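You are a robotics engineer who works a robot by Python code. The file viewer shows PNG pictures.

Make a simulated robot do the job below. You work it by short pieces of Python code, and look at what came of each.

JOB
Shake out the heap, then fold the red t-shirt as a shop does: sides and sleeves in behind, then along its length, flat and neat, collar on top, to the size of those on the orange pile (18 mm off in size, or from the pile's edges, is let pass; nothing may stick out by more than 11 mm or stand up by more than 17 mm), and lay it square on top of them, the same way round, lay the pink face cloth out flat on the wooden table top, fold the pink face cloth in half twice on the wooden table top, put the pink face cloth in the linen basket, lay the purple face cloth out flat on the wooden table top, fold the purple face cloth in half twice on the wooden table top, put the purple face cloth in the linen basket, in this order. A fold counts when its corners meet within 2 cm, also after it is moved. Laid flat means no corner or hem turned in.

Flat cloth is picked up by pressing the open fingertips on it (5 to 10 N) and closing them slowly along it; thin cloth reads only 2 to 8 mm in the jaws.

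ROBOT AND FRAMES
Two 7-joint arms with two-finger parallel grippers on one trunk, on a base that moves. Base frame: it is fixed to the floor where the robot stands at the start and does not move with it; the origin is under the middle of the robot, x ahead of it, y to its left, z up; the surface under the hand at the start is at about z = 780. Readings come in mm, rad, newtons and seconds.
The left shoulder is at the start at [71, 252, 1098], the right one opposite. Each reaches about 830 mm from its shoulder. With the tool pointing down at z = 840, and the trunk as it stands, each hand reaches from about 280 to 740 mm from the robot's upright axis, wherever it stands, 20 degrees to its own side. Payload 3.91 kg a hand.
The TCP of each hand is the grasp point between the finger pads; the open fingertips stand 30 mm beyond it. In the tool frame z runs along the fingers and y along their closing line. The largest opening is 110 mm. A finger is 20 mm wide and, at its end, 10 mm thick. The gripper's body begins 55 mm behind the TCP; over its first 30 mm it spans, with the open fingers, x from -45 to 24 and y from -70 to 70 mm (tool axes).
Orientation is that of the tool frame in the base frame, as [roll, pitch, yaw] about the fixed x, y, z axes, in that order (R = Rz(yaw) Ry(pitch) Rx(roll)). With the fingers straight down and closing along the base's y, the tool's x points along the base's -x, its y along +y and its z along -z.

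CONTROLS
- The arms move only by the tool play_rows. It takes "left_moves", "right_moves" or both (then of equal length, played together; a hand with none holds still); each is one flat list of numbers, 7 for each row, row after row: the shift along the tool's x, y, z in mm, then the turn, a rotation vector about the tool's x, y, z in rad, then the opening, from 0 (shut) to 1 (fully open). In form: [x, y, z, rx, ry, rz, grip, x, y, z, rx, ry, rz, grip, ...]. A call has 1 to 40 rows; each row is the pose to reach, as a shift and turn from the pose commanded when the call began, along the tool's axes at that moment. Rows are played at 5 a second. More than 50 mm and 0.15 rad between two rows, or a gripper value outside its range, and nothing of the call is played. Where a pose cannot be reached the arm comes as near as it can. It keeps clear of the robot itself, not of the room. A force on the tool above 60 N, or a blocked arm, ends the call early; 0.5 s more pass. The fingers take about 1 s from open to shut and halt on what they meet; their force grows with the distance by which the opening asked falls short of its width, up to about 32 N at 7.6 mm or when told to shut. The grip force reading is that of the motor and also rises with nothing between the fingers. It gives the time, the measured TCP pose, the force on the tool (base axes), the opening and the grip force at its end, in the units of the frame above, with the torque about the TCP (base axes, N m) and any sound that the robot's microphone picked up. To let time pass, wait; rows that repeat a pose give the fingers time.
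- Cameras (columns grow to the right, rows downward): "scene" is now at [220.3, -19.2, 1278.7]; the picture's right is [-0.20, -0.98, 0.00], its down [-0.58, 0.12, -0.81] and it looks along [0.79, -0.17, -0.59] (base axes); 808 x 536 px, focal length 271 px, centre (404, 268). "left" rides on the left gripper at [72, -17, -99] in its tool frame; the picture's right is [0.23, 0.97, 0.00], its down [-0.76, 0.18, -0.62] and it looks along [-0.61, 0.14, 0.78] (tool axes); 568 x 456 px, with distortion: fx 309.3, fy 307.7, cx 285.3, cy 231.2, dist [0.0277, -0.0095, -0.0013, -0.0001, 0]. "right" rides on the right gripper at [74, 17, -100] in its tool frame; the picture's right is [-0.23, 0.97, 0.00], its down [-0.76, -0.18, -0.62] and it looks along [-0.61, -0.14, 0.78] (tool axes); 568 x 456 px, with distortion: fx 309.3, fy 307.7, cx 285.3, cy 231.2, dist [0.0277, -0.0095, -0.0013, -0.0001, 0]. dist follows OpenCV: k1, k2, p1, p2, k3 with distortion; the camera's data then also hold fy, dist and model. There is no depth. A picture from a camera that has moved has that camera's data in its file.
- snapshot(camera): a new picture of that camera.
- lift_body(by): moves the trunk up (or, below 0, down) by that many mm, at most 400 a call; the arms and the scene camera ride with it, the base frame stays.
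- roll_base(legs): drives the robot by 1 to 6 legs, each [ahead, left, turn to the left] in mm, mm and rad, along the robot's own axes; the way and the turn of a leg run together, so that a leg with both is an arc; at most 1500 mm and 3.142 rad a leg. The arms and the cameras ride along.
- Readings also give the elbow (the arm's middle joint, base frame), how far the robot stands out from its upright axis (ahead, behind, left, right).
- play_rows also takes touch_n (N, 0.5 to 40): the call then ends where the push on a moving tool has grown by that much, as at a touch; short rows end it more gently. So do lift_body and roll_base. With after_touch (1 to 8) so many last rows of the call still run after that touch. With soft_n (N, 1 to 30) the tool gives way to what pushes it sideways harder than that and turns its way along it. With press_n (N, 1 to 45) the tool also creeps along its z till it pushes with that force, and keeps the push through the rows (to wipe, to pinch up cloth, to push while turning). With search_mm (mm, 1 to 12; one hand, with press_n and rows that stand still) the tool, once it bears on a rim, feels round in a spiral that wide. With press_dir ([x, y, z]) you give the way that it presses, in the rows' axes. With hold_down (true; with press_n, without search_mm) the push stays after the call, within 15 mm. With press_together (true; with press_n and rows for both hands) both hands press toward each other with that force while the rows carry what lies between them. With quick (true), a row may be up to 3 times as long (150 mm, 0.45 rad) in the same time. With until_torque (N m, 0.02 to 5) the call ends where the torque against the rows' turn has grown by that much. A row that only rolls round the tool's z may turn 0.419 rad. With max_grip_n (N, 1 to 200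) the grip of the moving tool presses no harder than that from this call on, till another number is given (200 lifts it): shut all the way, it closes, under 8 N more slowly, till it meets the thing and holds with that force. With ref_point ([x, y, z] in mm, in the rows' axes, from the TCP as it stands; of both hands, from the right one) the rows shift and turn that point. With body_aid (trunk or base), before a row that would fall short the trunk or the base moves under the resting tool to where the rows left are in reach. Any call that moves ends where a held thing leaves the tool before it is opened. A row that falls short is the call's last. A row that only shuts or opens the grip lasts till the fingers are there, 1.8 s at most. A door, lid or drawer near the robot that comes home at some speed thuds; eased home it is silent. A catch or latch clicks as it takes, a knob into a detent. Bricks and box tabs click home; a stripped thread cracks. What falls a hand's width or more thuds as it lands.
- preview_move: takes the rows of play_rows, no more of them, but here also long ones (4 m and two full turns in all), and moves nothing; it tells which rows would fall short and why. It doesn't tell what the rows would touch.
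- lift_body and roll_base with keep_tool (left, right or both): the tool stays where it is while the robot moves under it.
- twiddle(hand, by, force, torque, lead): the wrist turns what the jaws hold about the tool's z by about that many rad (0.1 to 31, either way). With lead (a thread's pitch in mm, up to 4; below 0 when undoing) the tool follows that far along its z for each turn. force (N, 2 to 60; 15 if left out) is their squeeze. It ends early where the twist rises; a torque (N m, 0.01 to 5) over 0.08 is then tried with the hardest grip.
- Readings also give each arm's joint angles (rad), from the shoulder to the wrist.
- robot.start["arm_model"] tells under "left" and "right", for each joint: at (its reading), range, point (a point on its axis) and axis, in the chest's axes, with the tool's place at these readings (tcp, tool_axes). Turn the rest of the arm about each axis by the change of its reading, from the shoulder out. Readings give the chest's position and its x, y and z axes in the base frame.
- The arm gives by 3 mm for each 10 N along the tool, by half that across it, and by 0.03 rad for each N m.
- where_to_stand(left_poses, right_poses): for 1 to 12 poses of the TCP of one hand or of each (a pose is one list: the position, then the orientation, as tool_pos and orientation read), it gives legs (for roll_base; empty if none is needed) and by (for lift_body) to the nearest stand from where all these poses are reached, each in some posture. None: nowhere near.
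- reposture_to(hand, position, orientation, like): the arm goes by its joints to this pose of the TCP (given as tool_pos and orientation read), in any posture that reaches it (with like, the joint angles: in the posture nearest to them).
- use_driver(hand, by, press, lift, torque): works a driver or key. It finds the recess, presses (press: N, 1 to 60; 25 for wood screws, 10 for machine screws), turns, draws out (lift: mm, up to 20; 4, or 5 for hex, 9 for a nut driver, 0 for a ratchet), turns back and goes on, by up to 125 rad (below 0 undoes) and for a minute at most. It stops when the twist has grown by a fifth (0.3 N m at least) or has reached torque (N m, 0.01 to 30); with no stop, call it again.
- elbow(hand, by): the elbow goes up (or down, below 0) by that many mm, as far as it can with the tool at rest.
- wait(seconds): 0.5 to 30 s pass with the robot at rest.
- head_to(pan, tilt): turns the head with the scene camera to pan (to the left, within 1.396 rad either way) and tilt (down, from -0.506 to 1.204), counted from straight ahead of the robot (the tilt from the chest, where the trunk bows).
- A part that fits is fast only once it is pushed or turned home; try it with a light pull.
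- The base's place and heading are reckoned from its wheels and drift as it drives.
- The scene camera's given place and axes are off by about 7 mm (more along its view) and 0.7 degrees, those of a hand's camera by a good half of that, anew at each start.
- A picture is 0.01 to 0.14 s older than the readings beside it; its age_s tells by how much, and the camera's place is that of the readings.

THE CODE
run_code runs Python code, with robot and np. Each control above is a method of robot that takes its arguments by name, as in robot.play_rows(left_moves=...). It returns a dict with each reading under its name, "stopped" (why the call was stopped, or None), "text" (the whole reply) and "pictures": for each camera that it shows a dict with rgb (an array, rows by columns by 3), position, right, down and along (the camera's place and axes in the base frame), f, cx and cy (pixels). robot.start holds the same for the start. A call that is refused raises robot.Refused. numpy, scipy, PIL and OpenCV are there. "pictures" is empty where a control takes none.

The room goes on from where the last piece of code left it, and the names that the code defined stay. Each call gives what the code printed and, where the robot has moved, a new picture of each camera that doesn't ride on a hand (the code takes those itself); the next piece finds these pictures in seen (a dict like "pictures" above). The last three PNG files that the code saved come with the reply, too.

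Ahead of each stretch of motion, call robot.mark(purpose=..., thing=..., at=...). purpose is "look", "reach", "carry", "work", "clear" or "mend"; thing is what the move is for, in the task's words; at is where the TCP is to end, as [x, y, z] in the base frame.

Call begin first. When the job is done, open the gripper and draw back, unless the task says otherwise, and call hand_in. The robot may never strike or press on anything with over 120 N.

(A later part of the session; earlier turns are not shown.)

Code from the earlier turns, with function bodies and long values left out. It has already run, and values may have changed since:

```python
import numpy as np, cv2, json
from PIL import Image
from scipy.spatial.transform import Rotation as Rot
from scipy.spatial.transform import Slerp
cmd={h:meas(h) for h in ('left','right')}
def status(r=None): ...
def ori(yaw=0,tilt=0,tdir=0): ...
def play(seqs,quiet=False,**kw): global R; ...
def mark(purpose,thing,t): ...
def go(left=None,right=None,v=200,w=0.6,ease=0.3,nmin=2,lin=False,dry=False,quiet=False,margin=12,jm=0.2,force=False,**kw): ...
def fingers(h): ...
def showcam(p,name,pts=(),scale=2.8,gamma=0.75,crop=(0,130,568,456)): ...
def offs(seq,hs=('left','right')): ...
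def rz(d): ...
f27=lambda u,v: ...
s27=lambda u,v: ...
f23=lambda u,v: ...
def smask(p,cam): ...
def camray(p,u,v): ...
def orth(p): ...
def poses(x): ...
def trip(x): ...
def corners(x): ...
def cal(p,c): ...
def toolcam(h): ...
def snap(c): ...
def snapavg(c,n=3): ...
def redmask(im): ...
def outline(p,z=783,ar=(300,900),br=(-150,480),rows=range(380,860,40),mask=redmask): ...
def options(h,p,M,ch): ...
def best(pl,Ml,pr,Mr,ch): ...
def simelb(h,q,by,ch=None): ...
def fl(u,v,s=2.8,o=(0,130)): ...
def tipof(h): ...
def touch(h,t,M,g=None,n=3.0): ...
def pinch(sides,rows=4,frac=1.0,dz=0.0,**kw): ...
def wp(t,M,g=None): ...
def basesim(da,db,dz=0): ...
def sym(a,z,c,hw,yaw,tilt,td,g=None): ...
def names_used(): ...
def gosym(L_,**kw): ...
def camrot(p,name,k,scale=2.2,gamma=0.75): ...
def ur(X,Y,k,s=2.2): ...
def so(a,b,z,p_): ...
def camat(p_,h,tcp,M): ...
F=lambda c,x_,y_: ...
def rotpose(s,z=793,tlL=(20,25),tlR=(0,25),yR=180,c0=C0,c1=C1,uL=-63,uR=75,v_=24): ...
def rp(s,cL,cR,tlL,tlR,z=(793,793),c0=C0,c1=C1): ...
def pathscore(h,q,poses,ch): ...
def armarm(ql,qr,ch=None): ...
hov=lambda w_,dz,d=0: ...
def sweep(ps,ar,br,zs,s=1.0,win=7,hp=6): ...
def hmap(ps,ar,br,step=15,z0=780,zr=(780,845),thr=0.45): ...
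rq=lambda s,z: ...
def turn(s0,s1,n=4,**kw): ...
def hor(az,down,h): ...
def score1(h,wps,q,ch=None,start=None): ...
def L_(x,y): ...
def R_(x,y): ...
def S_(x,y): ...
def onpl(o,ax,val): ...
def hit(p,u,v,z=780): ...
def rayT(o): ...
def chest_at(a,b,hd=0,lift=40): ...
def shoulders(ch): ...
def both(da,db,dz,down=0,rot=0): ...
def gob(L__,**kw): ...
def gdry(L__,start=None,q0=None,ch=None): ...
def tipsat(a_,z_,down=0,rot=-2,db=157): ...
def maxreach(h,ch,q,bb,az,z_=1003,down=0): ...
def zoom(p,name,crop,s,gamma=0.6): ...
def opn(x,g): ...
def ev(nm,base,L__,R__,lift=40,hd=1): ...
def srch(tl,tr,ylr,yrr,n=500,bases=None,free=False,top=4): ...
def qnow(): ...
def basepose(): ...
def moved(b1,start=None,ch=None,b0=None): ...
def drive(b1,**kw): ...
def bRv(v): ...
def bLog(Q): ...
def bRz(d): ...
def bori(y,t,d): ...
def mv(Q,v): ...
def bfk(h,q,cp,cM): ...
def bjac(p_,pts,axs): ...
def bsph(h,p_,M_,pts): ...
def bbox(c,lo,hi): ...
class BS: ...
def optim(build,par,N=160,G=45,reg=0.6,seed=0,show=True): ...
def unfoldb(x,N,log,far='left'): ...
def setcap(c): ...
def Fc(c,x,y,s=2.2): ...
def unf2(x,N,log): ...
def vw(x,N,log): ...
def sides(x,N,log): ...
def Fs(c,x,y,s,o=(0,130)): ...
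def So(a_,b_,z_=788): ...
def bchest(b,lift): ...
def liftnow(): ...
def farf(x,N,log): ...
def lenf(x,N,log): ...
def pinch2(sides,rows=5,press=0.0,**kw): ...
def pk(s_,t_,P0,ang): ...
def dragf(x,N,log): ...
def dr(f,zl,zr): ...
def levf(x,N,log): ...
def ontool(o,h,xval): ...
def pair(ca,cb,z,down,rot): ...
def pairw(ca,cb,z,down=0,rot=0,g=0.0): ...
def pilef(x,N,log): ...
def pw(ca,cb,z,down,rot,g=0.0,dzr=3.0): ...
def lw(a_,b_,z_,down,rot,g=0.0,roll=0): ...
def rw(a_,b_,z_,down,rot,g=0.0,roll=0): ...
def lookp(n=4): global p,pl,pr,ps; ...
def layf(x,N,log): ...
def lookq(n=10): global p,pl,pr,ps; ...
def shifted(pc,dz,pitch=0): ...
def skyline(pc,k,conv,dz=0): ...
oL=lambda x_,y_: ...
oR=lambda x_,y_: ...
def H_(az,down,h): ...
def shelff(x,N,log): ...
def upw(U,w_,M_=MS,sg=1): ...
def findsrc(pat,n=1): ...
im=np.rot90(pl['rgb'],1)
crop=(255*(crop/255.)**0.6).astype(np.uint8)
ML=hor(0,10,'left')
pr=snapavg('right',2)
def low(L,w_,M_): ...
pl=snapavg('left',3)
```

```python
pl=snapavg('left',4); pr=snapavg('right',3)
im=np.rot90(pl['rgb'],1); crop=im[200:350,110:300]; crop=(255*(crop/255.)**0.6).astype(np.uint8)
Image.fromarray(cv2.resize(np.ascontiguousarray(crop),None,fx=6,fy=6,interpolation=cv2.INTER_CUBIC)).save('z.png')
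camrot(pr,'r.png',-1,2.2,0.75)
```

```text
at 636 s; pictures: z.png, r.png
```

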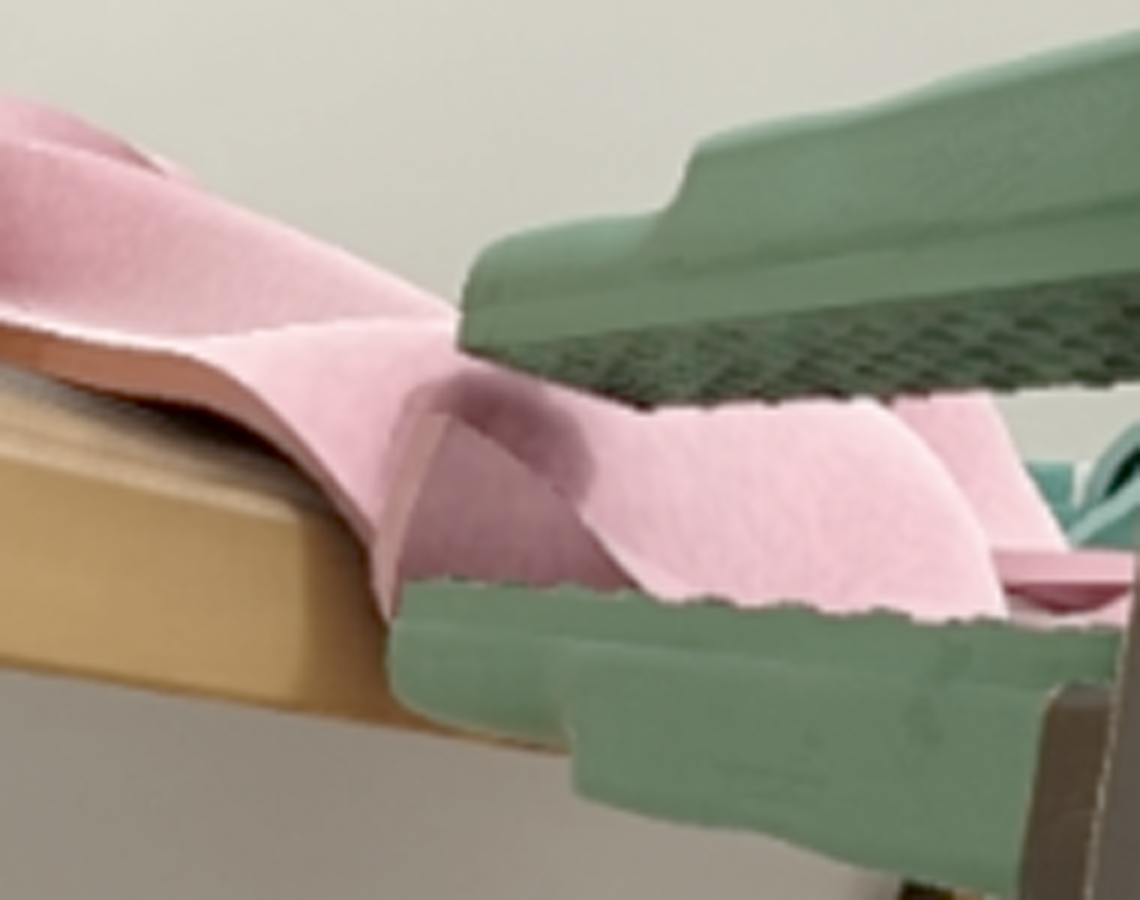

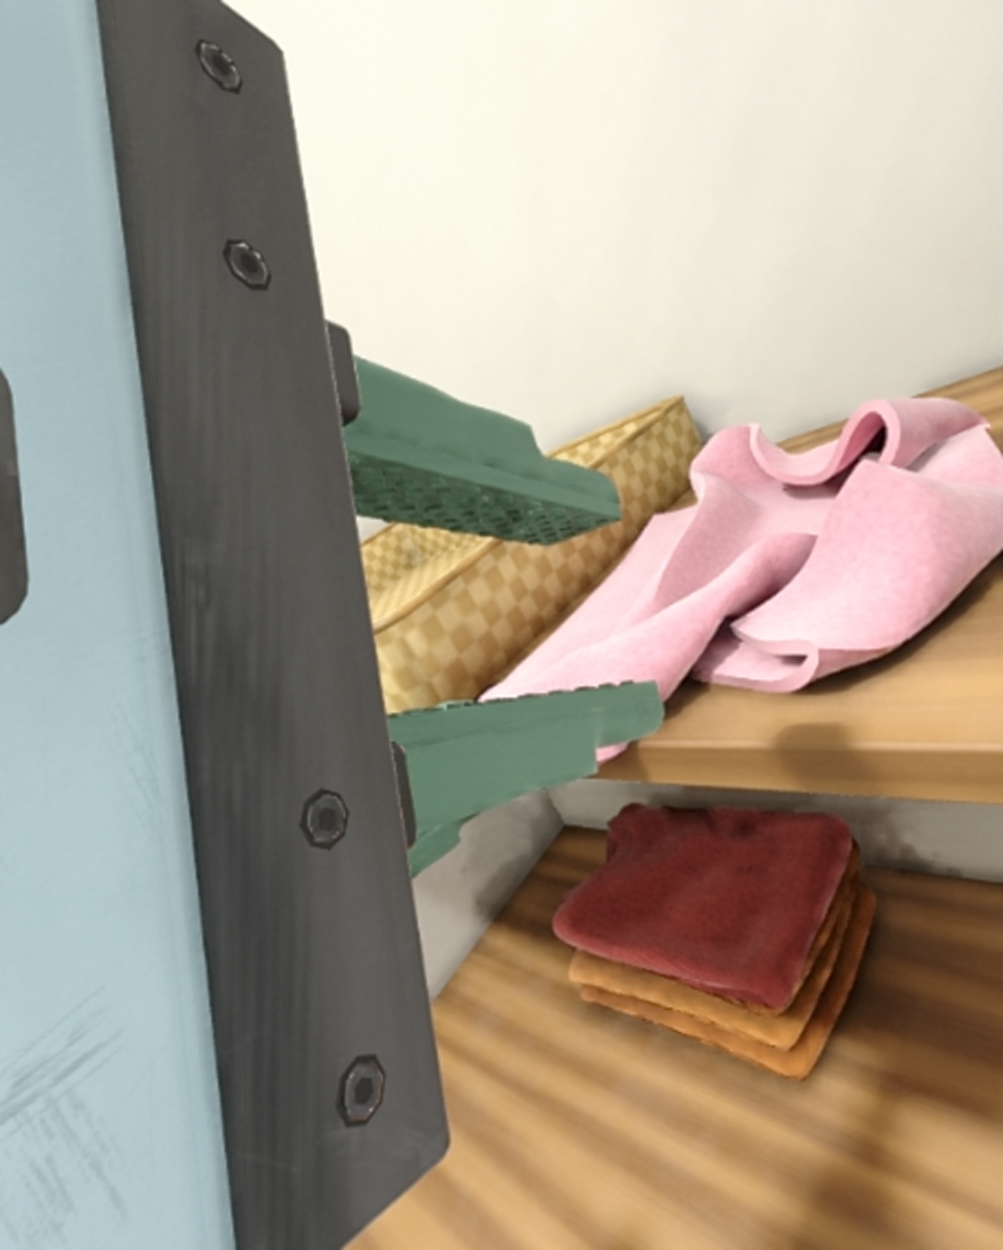

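```python
mark('mend','pink face cloth',(672,160,1192))
go(left=[low((697,160,1183),28,ML),low((698,160,1164),50,ML)],v=40,lin=True,margin=-40,quiet=True)
pl=snapavg('left',3); status()
im=np.rot90(pl['rgb'],1); crop=im[180:400,90:330]; crop=(255*(crop/255.)**0.6).astype(np.uint8)
Image.fromarray(cv2.resize(np.ascontiguousarray(crop),None,fx=5,fy=5,interpolation=cv2.INTER_CUBIC)).save('z.png')
```

```text
left joints allow a turn about the tool's z of: [3.665, -1.222]|stops so far: 6
t 636.8 stopped None
  left [ 673.5  160.2 1193.3] z [ 0.98 -0.   -0.17] y [0.17 0.   0.98] w 49.8 gf 0.1 F [ 0.1 -2.6 -0.2] elb [ 314.  358. 1063.] q [ 1.3   0.05 -0.72  1.51 -0.22 -1.19 -0.79]
  right [ 654.3   34.2 1277.2] z [ 0.84  0.21 -0.5 ] y [-0.48 -0.12 -0.87] w 32.8 gf 0.0 F [ 0.3  0.  -0.6] elb [ 350. -187. 1169.] q [ 1.63  0.19 -0.7   1.47  0.51 -1.46 -1.04]
at 637 s; pictures: scene, z.png
```

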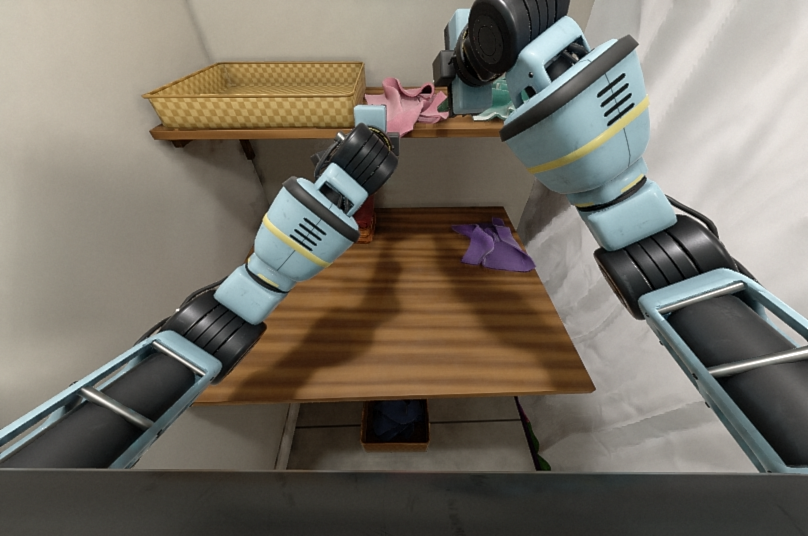

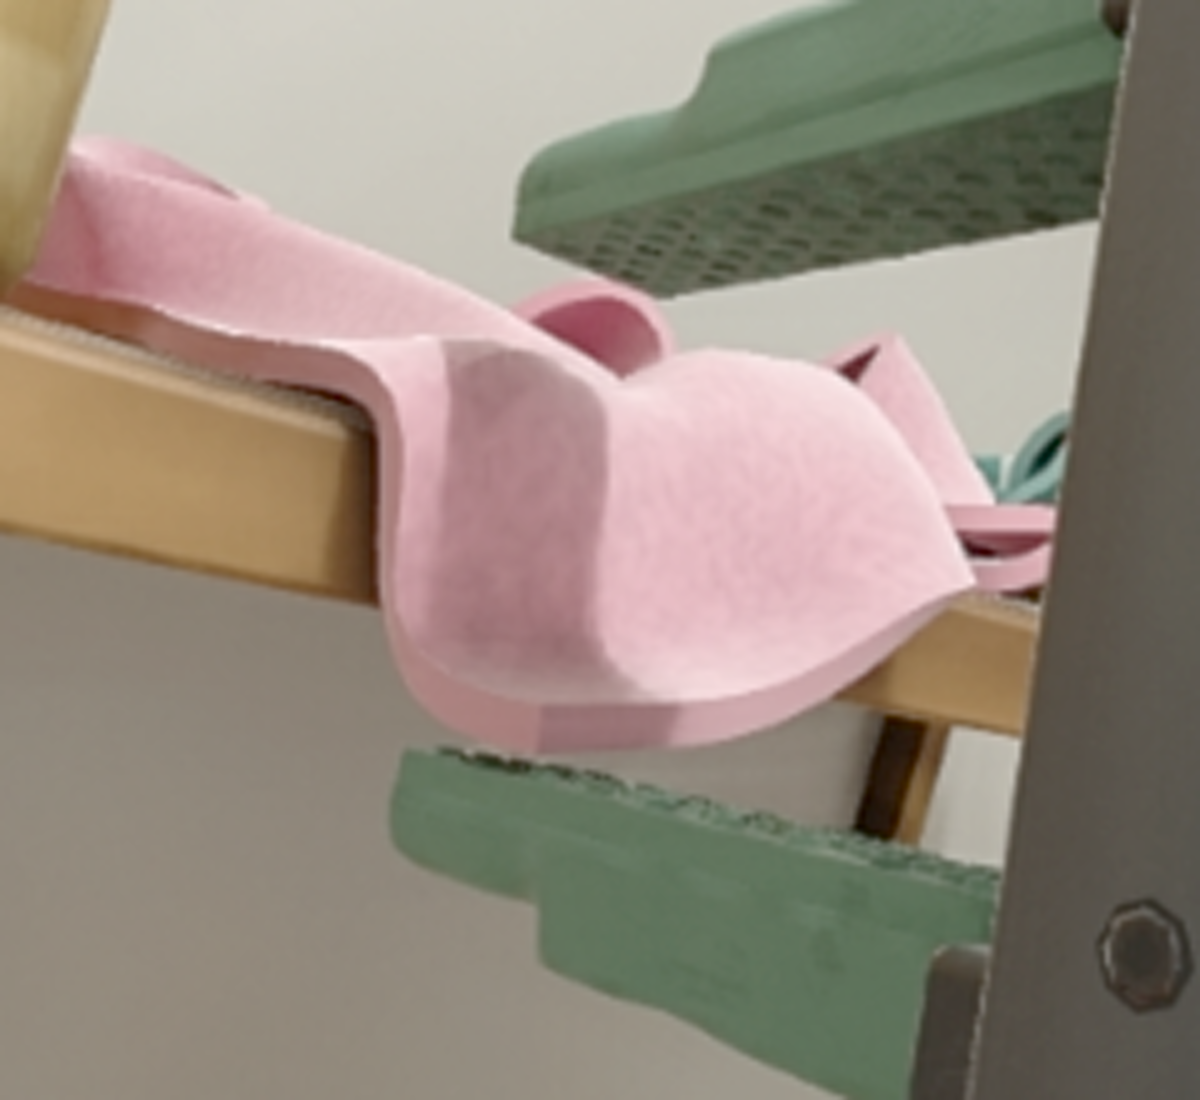

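```python
def Lc(x,y,x0=90,y0=180,s=5): return L_((x0+x/s)*2.2,(y0+y/s)*2.2)
print('finger tip low near corner',ontool(Lc(405,750),'left',10))
for xv in (15,10,5,0): print(xv,'corner',ontool(Lc(540,730),'left',xv),onpl(Lc(540,730),1,160+xv))
for px in [(10,318),(330,425),(1020,610)]: print('edge',onpl(Lc(*px),2,1191))
for px in [(10,530),(370,603),(850,700)]: print('edge low',[onpl(Lc(*px),2,z_) for z_ in (1169,1165)])
for px in [(390,430),(385,600),(420,690)]: print('left edge',[onpl(Lc(*px),1,b_) for b_ in (165,170,175)])
```

```text
finger tip low near corner [ 10.  -26.4  20.6]
15 corner [ 15.  -22.   -8.6] [ 661.5  175.  1173.1]
10 corner [ 10.  -22.2  -0.9] [ 669.   170.  1171.6]
5 corner [  5.  -22.3   6.9] [ 676.6  165.  1170. ]
0 corner [  0.  -22.5  14.6] [ 684.1  160.  1168.5]
edge [ 710.6  207.4 1191. ]
edge [ 642.  206. 1191.]
edge [ 757.6   15.9 1191. ]
edge low [array([ 740.3,  195.1, 1169. ]), array([ 770.1,  187.7, 1165. ])]
edge low [array([ 742.6,  151.2, 1169. ]), array([ 772.8,  136.3, 1165. ])]
edge low [array([ 748.7,   60.1, 1169. ]), array([ 780. ,   29.7, 1165. ])]
left edge [array([ 722. ,  165. , 1190.8]), array([ 711.4,  170. , 1190.9]), array([ 700.8,  175. , 1191. ])]
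left edge [array([ 711.6,  165. , 1173.7]), array([ 701.7,  170. , 1175. ]), array([ 691.8,  175. , 1176.3])]
left edge [array([ 699. ,  165. , 1167.5]), array([ 689.9,  170. , 1169.2]), array([ 680.8,  175. , 1170.8])]
at 637 s; pictures: none, as the robot has not moved
```

```python
mark('reach','pink face cloth',(670,160,1176))
rows=[low((700,160,1166),42,ML),low((700,160,1167),32,ML),low((700.5,160,1168),22,ML),low((701,160,1169),13,ML),low((701,160,1169.5),5,ML)[:2]+(0.0,),low((701,160,1169.5),3,ML)[:2]+(0.0,),low((701,160,1169.5),3,ML)[:2]+(0.0,)]
play({'left':rows})
pl=snapavg('left',3)
im=np.rot90(pl['rgb'],1); crop=im[160:380,90:330]; crop=(255*(crop/255.)**0.6).astype(np.uint8)
Image.fromarray(cv2.resize(np.ascontiguousarray(crop),None,fx=5,fy=5,interpolation=cv2.INTER_CUBIC)).save('z.png')
```

```text
left joints allow a turn about the tool's z of: [3.665, -1.222]|stops so far: 6
t 638.3 stopped None
  left [ 671.5  159.7 1175.6] z [ 0.98 -0.   -0.17] y [0.17 0.   0.98] w 4.0 gf 6.4 F [ 0.1 -2.5  0. ] elb [ 309.  361. 1052.] q [ 1.26  0.06 -0.73  1.52 -0.25 -1.17 -0.77]
  right [ 654.3   34.2 1277.1] z [ 0.84  0.21 -0.5 ] y [-0.48 -0.12 -0.87] w 32.8 gf 0.0 F [ 0.3  0.1 -0.6] elb [ 350. -187. 1169.] q [ 1.63  0.19 -0.7   1.47  0.51 -1.46 -1.04]
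at 638 s; pictures: scene, z.png
```

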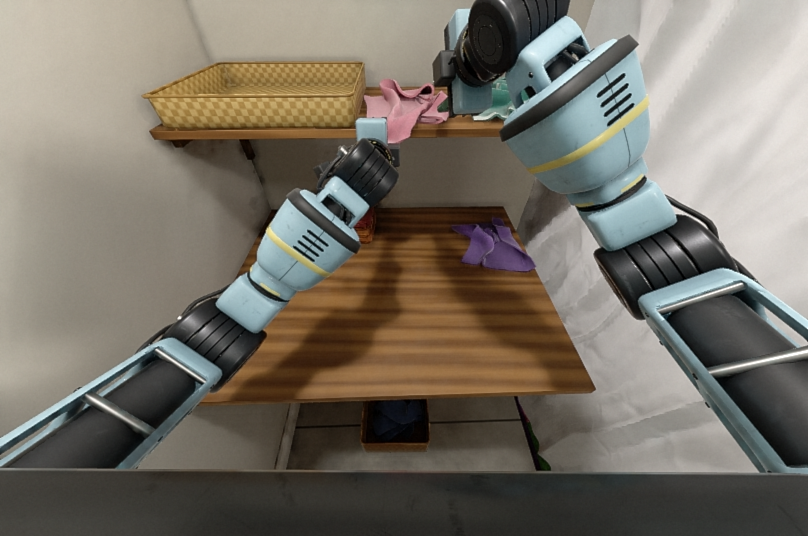

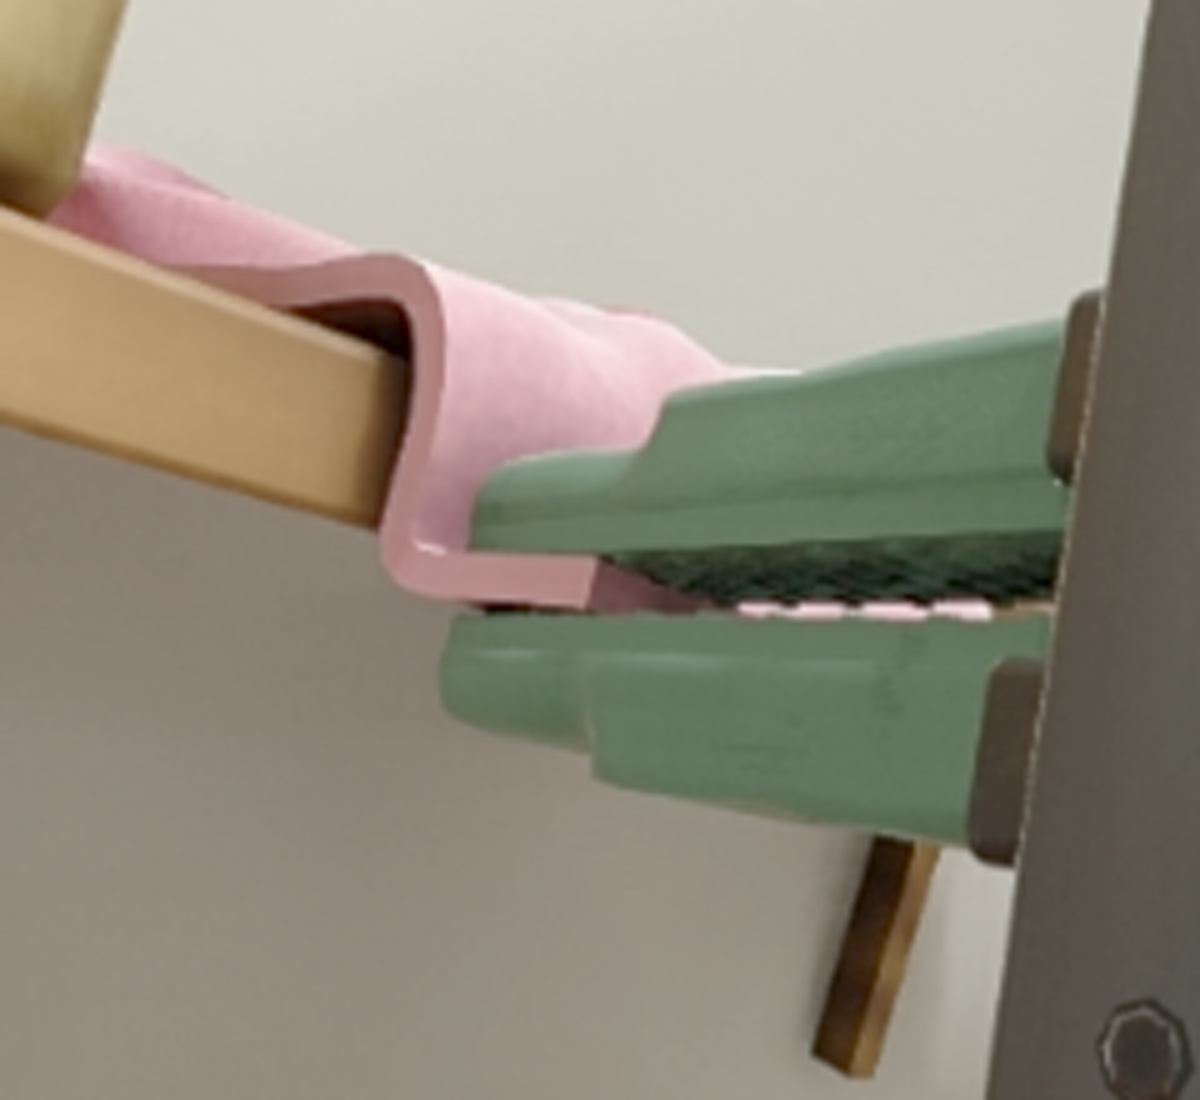

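```python
def hangf(x,N,log):
    s=BS(N,log=log); o=np.zeros(N); s.j4=0.1
    s.move(((o+660,o+165,o+1225),H_(o,o+15,'left')),((o+620,o-10,o+1250),H_(o+20,o+30,'right')),n=2,score=False)
    s.base((x['ba'],x['bb'],x['hd']),n=3)
    s.move(((x['ha'],x['hb'],x['hz']),H_(x['haz'],x['hd1'],'left')),((x['ha']-30,x['hb']-230,x['hz']-260),(x['ry'],x['rt'],x['rd'])),n=6)
    s.move(None,((x['ha']+20,x['hb']-40,x['hz']-270),(x['ry'],x['rt'],x['rd'])),n=2)
    bc_=x['bc']
    s.move(((o+600,bc_+140,o+1130),H_(o,o+30,'left')),((o+600,bc_-140,o+1130),H_(o+10,o+30,'right')),n=6)
    s.move(((o+680,bc_+140,o+1085),H_(o,o+25,'left')),((o+680,bc_-140,o+1085),H_(o+10,o+25,'right')),n=2)
    s.move(((o+540,bc_+140,o+940),H_(o,x['d2'],'left')),((o+540,bc_-140,o+940),H_(o+10,x['d2'],'right')),n=3)
    s.base(None,lift=x['lf'],keep=True,n=2)
    s.move(((o+362,bc_+140,o+792),H_(o,x['d2'],'left')),((o+362,bc_-140,o+792),H_(o+10,x['d2'],'right')),n=4)
    s.move(((o+315,bc_+140,o+800),H_(o,x['d2'],'left')),((o+315,bc_-140,o+800),H_(o+10,x['d2'],'right')),n=1)
    return s
par=dict(ba=(-170,-300,-60),bb=(106,70,200),hd=(0,-15,15),ha=(440,380,500),hb=(200,130,300),hz=(1240,1210,1330),haz=(0,-25,25),hd1=(25,0,50),ry=(90,60,110),rt=(70,55,90),rd=(80,50,100),bc=(110,60,160),d2=(40,28,60),lf=(113,-60,115))
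xh=optim(hangf,par,N=160,G=40,reg=0.6)
```

```text
score 54.4 min 55.1 {'ba': -159.0, 'bb': 102.0, 'hd': 0.0, 'ha': 446.0, 'hb': 192.0, 'hz': 1238.0, 'haz': -6.0, 'hd1': 15.0, 'ry': 92.0, 'rt': 69.0, 'rd': 79.0, 'bc': 116.0, 'd2': 40.0, 'lf': 111.0}
  base {} Lelb [ 176.  351. 1077.] Relb [ 178. -259. 1134.] tips [ 514.  155. 1225.] [ 473.  -19. 1250.]
  move {} Lelb [ 162.  395. 1056.] Relb [  78. -264.  982.] tips [ 446.  192. 1238.] [416. -38. 978.]
  move {} Lelb [ 162.  395. 1056.] Relb [ 135. -144. 1012.] tips [ 446.  192. 1238.] [466. 152. 968.]
  move {} Lelb [ 178.  389. 1086.] Relb [ 182. -217. 1111.] tips [ 600.  256. 1130.] [ 600.  -24. 1130.]
  move {} Lelb [ 192.  350. 1120.] Relb [ 196. -163. 1134.] tips [ 680.  256. 1085.] [ 680.  -24. 1085.]
  move {} Lelb [115. 404. 995.] Relb [ 130. -234. 1023.] tips [540. 256. 940.] [540. -24. 940.]
  base {} Lelb [114. 403. 997.] Relb [ 129. -233. 1026.] tips [540. 256. 940.] [540. -24. 940.]
  move {} Lelb [-46. 450. 913.] Relb [  -9. -284.  940.] tips [362. 256. 792.] [362. -24. 792.]
  move {} Lelb [-81. 462. 910.] Relb [ -39. -298.  937.] tips [315. 256. 800.] [315. -24. 800.]
at 638 s; pictures: none, as the robot has not moved
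```

```python
MLh=hor(-6,15,'left'); MRg=ori(92,69,79)
mark('carry','pink face cloth',(565,192,1246))
Mmid=Slerp([0,1],Rot.from_matrix(np.array([cmd['right'][1],MRg])))([0.12,0.45]).as_matrix()
Lw=[wp((684,160,1188),ML,0.0),wp((655,168,1222),hor(-2,12,'left'),0.0),wp((593,192,1238),MLh,0.0)]
Rw=[wp((655,10,1240),Mmid[0],0.3),wp((610,-45,1150),Mmid[1],0.35),wp((563,-70,985),MRg,0.4)]
s=go(left=Lw,right=Rw,v=160,dry=True)
```

```text
sim left ikerr 0.3 jm 0.43 j6 {} q [ 1.27  0.16 -0.62  2.    0.02 -1.58 -0.97] elb [ 309.  397. 1057.]
  sim right ikerr 0.2 jm 0.49 j6 {} q [ 0.9   0.39 -0.12  1.33  1.57 -1.5  -1.4 ] elb [ 225. -267.  985.]
  arm-arm 89
13 rows: every row is in reach
at 638 s; pictures: scene
```

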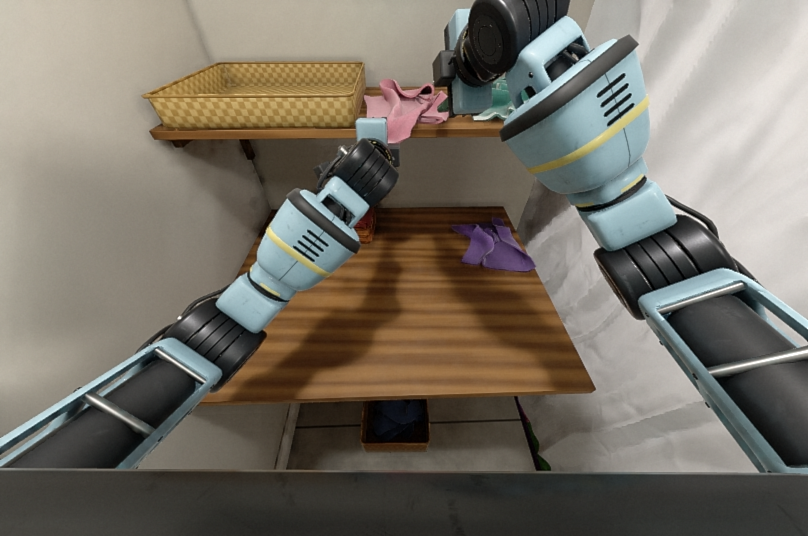

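```python
mark('carry','pink face cloth',(565,178,1246))
Lw=[wp((684,160,1188),ML,0.0),wp((655,165,1222),hor(-2,12,'left'),0.0),wp((593,175,1238),MLh,0.0)]
go(left=Lw,right=Rw,v=160,quiet=True); status()
pl=snapavg('left',2); pr=snapavg('right',2)
camrot(pl,'l.png',1,2.2,0.75); showcam(pr,'r.png')
```

```text
left joints allow a turn about the tool's z of: [3.84, -1.222]|right joints allow a turn about the tool's z of: [4.363, -1.571]|stops so far: 6
t 641.6 stopped None
  left [ 564.4  177.9 1245.2] z [ 0.96 -0.1  -0.26] y [ 0.25 -0.02  0.97] w 4.0 gf 6.0 F [ 0.5 -2.5 -0.5] elb [ 310.  383. 1058.] q [ 1.28  0.12 -0.65  1.97 -0.01 -1.58 -0.95]
  right [557.2 -95.9 995.5] z [ 0.18  0.92 -0.35] y [-0.97  0.11 -0.21] w 42.5 gf 0.0 F [1.3 0.6 0.4] elb [ 224. -265.  984.] q [ 0.9   0.39 -0.12  1.33  1.57 -1.5  -1.4 ]
at 642 s; pictures: scene, l.png, r.png
```

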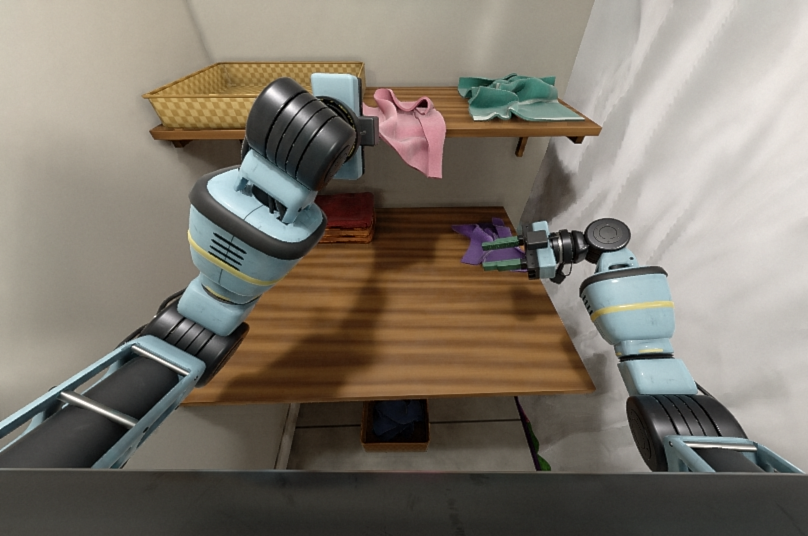

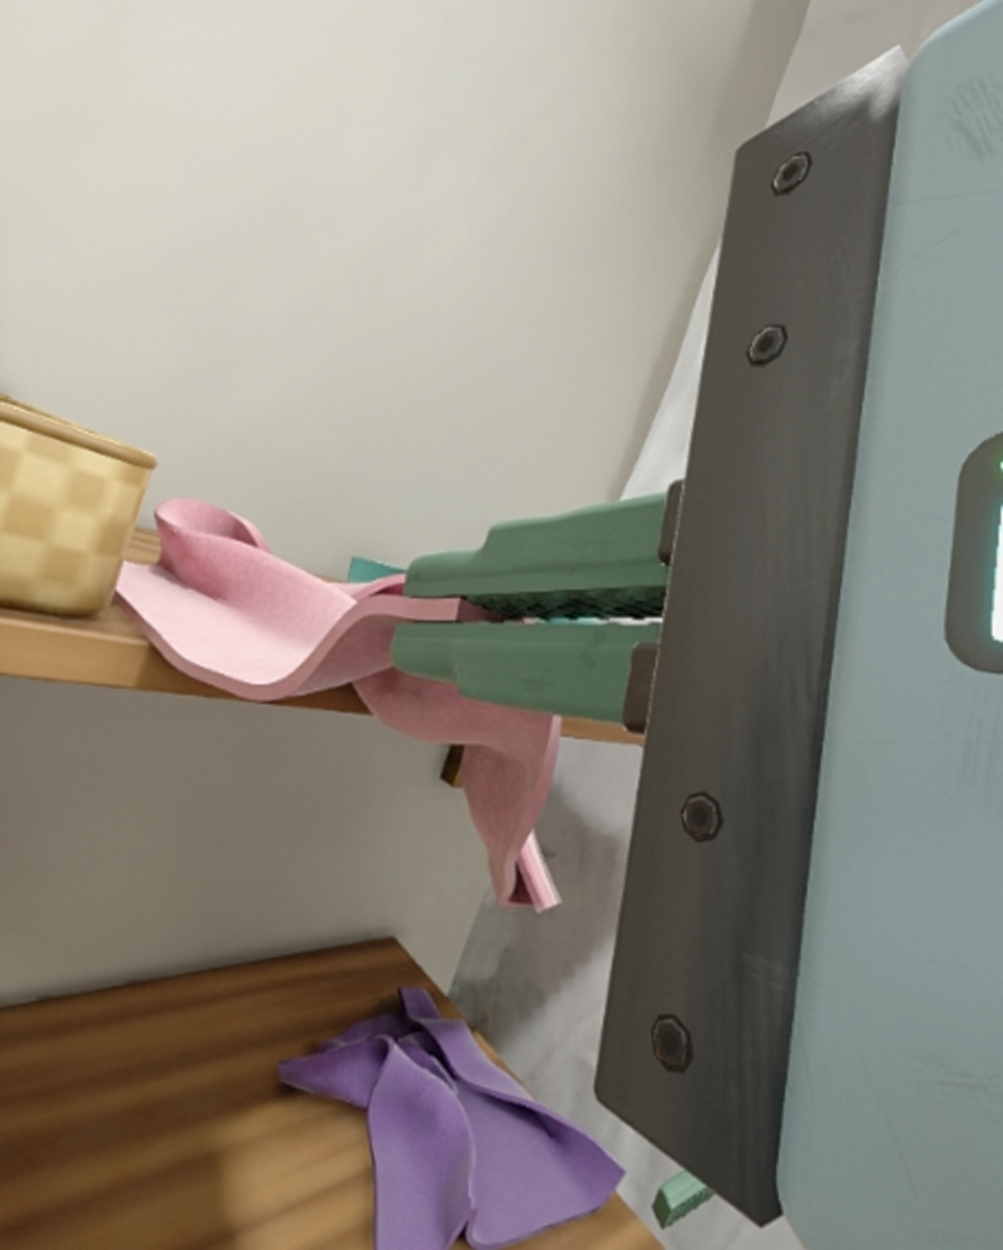

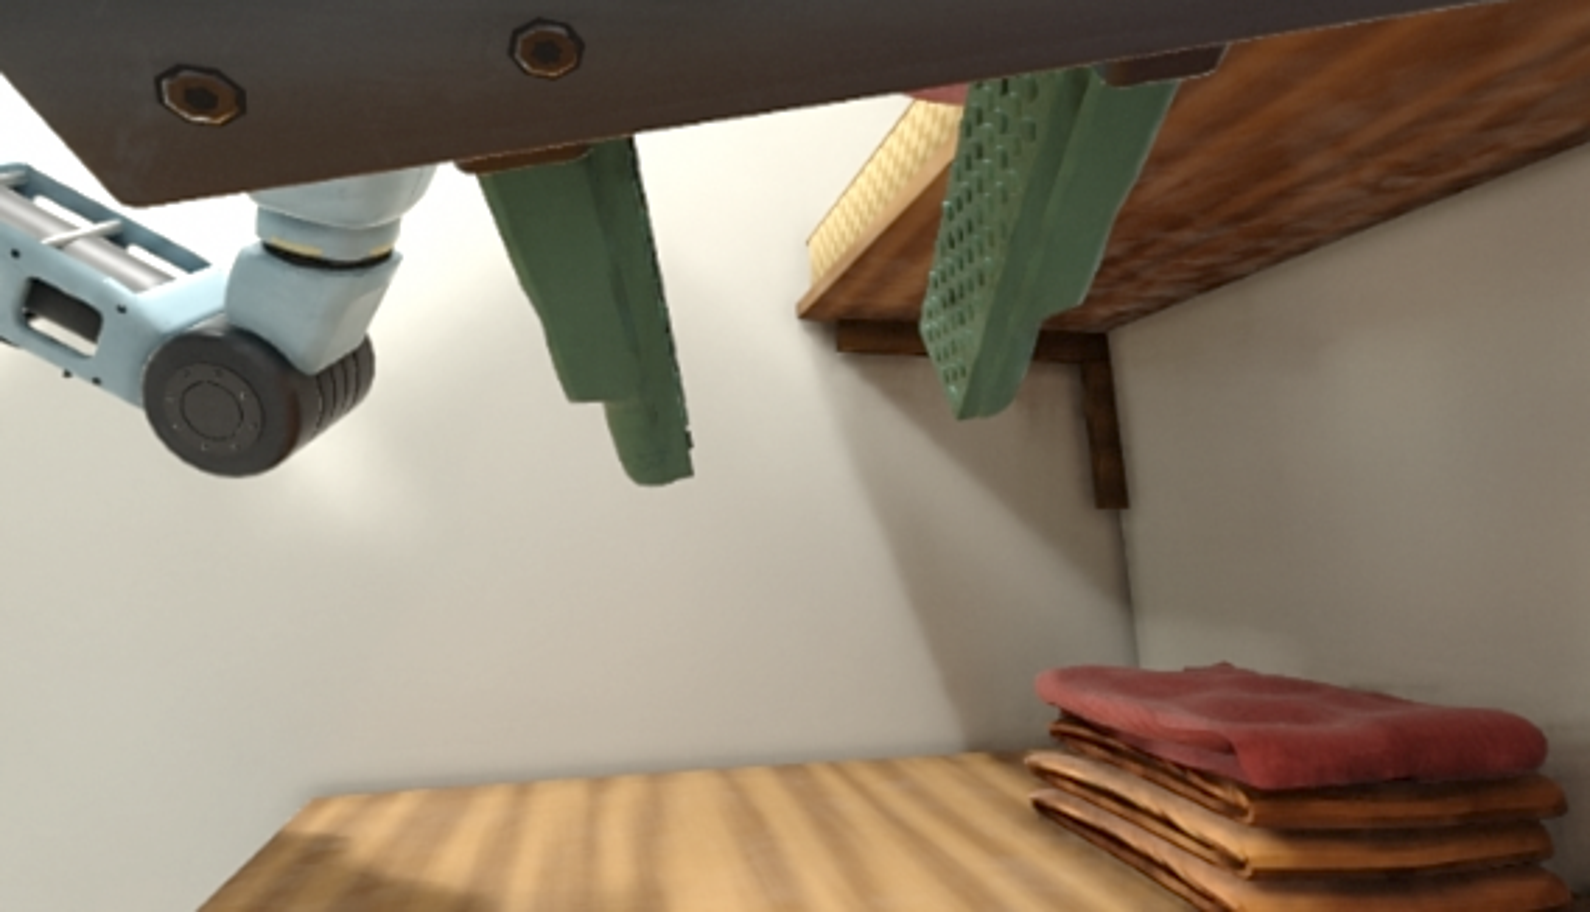

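```python
p=snapavg('scene',4); pl=snapavg('left',3)
zoom(p,'s.png',(350,70,480,200),8,0.8)
im=np.rot90(pl['rgb'],1); crop=im[280:440,140:300]; crop=(255*(crop/255.)**0.6).astype(np.uint8)
Image.fromarray(cv2.resize(np.ascontiguousarray(crop),None,fx=6,fy=6,interpolation=cv2.INTER_CUBIC)).save('z.png')
```

```text
at 642 s; pictures: s.png, z.png
```

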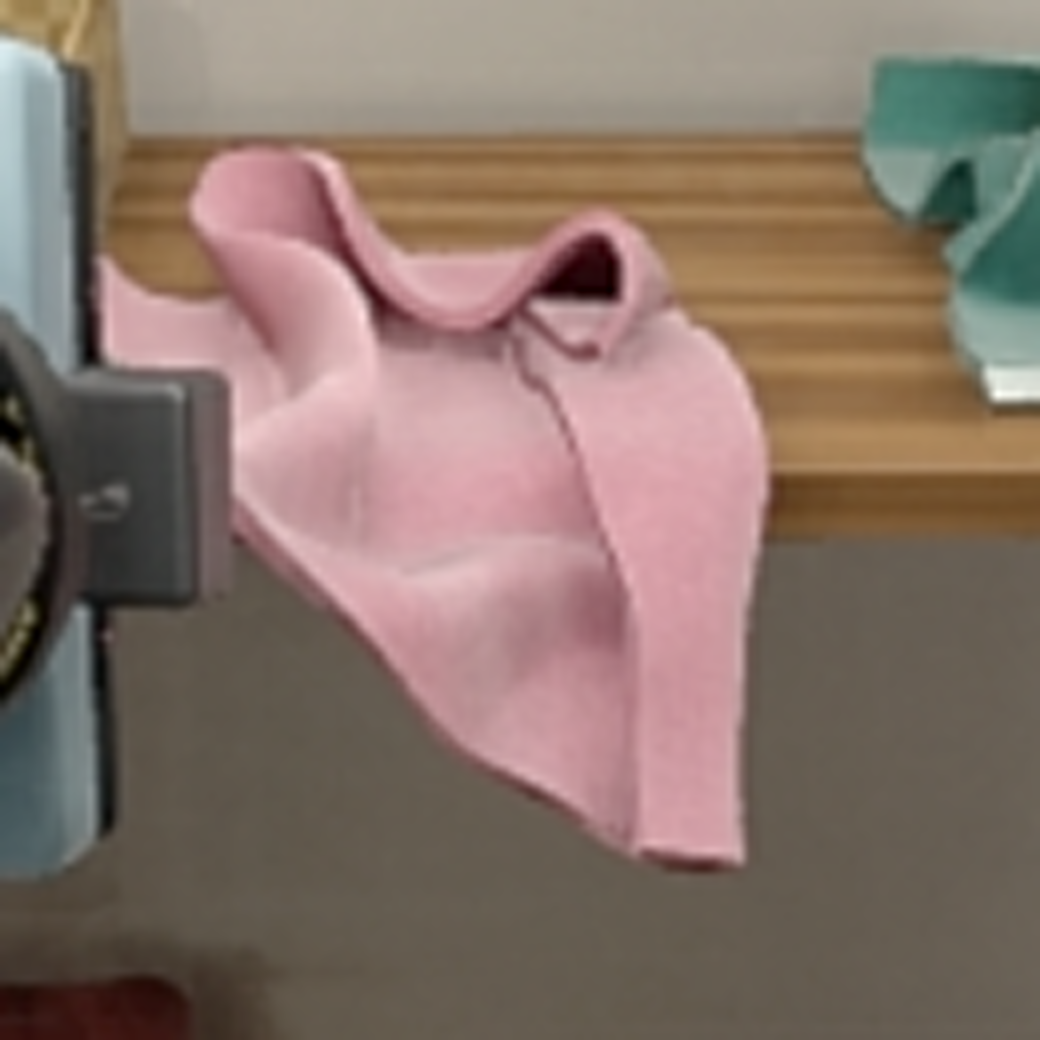

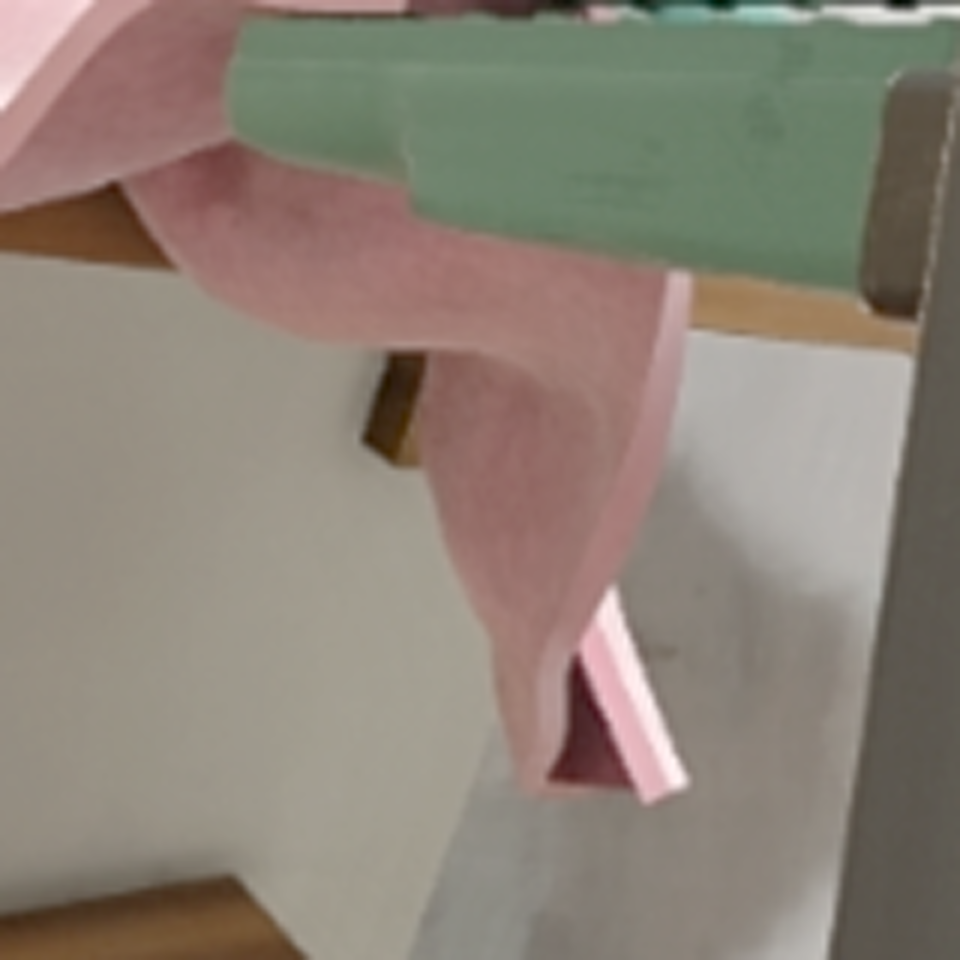

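```python
mark('carry','pink face cloth',(417,174,1246))
drive((-160,102,0))
p=snapavg('scene',2); pl=snapavg('left',2); pr=snapavg('right',2)
camrot(pl,'l.png',1,2.2,0.75); showcam(pr,'r.png')
```

```text
t 644.1 stopped None
  left [ 420.1  171.1 1244.5] z [ 0.96 -0.11 -0.26] y [ 0.25 -0.03  0.97] w 4.0 gf 5.9 F [ 0.2 -2.6 -0.9] elb [ 167.  379. 1058.] q [ 1.28  0.12 -0.65  1.97 -0.01 -1.58 -0.95]
  right [ 411.2 -102.8  995.1] z [ 0.19  0.92 -0.36] y [-0.97  0.12 -0.21] w 42.5 gf 0.1 F [1.4 0.3 0.2] elb [  77. -270.  984.] q [ 0.9   0.39 -0.12  1.34  1.56 -1.5  -1.4 ]
base [-160.77  106.16] -0.003 [620.0, 280.0, 340.0, 450.0] chest [-143.08  105.46 1225.9 ] [ 0.96 -0.   -0.28] [-474.0, 40.0]
pose [-160.8  106.2   -0.2]
at 645 s; pictures: scene, l.png, r.png
```

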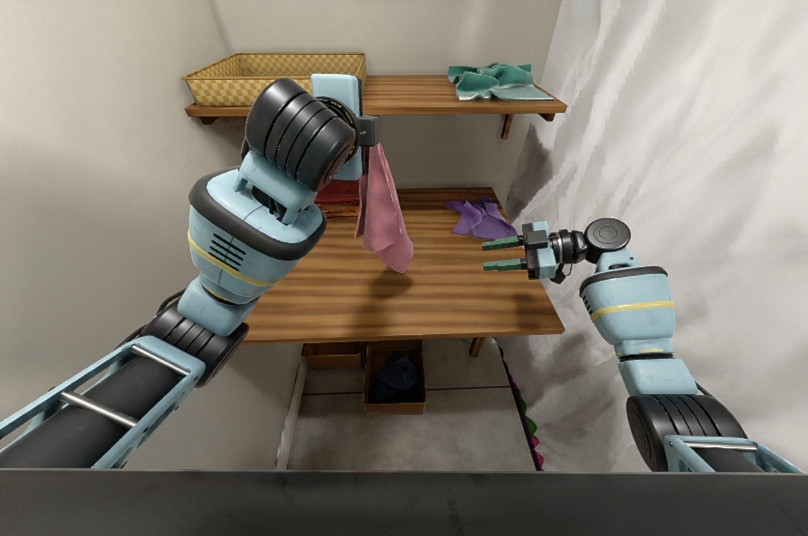

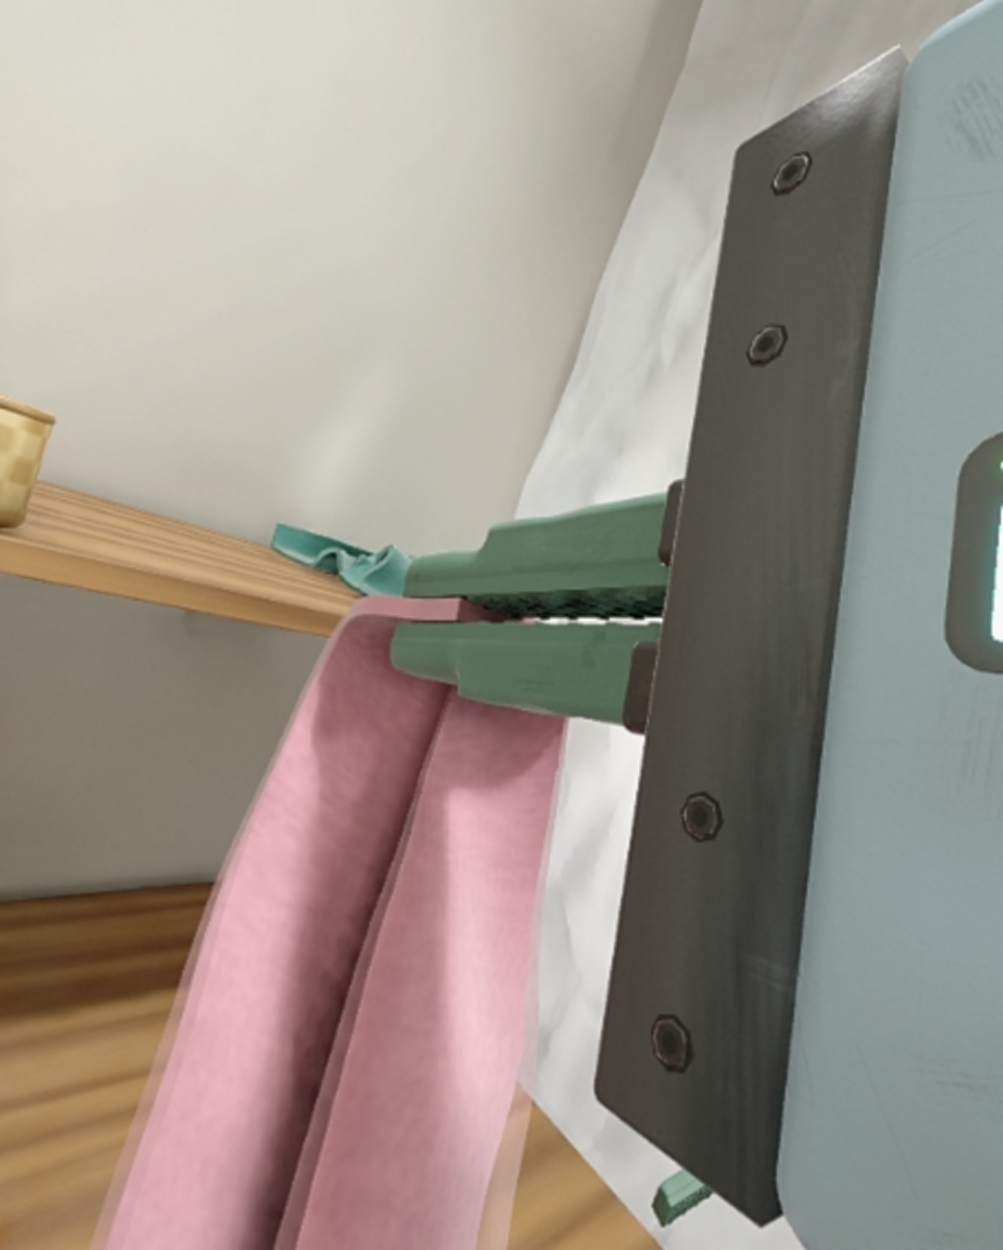

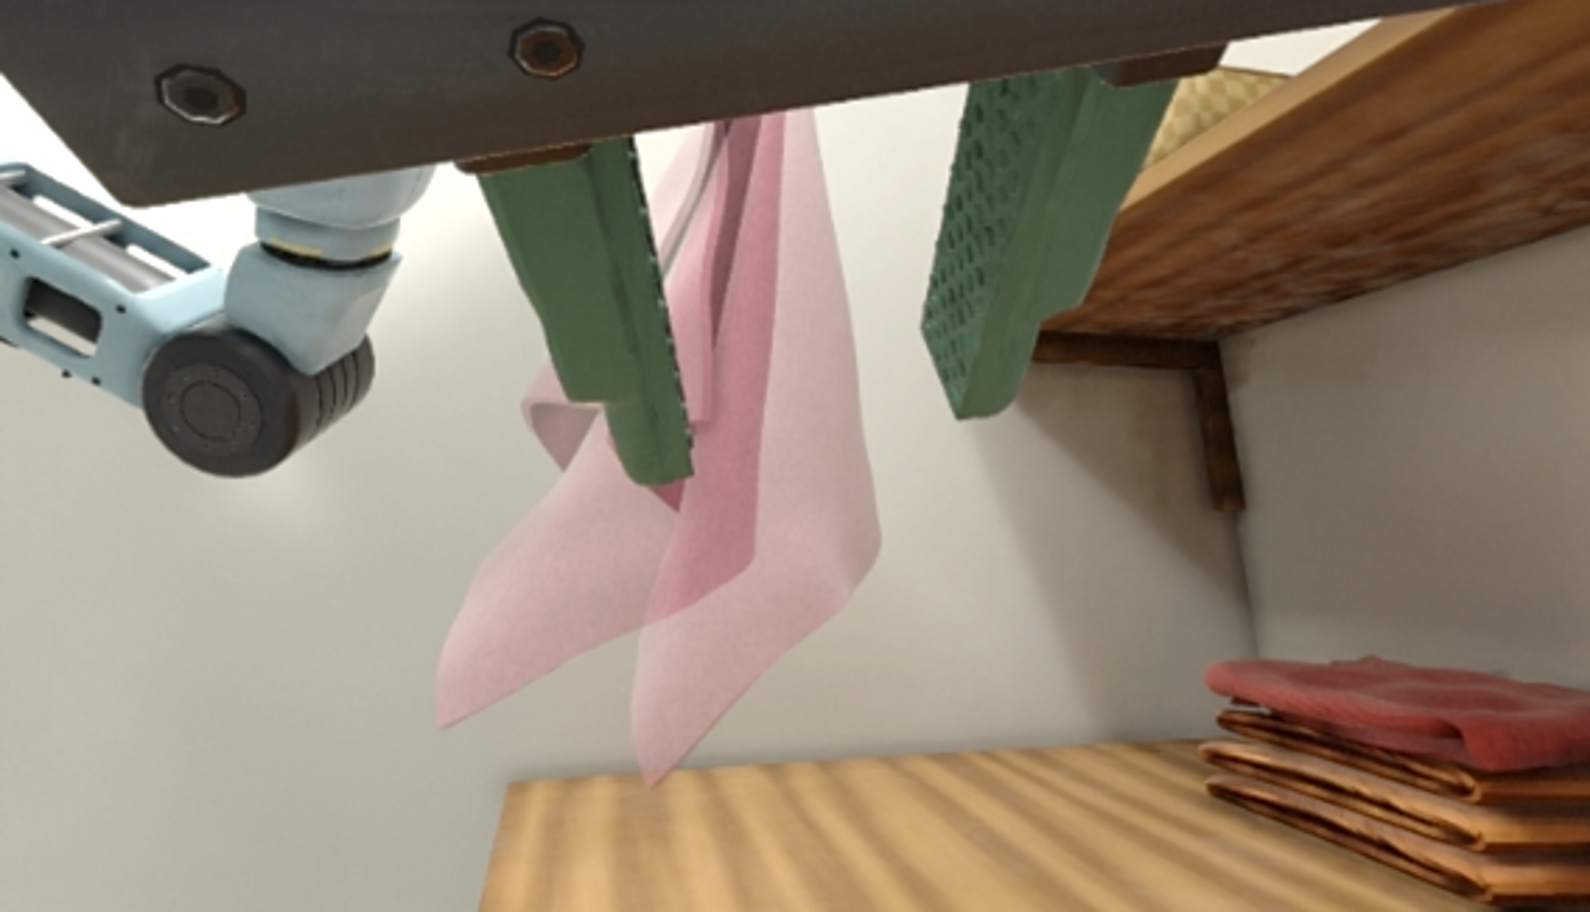

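```python
R=robot.wait(seconds=2)
p=snapavg('scene',1); pr=snapavg('right',1); pl=snapavg('left',1)
zoom(p,'s.png',(320,120,460,300),6,0.8); showcam(pr,'r.png')
```

```text
at 650 s; pictures: scene, s.png, r.png
```

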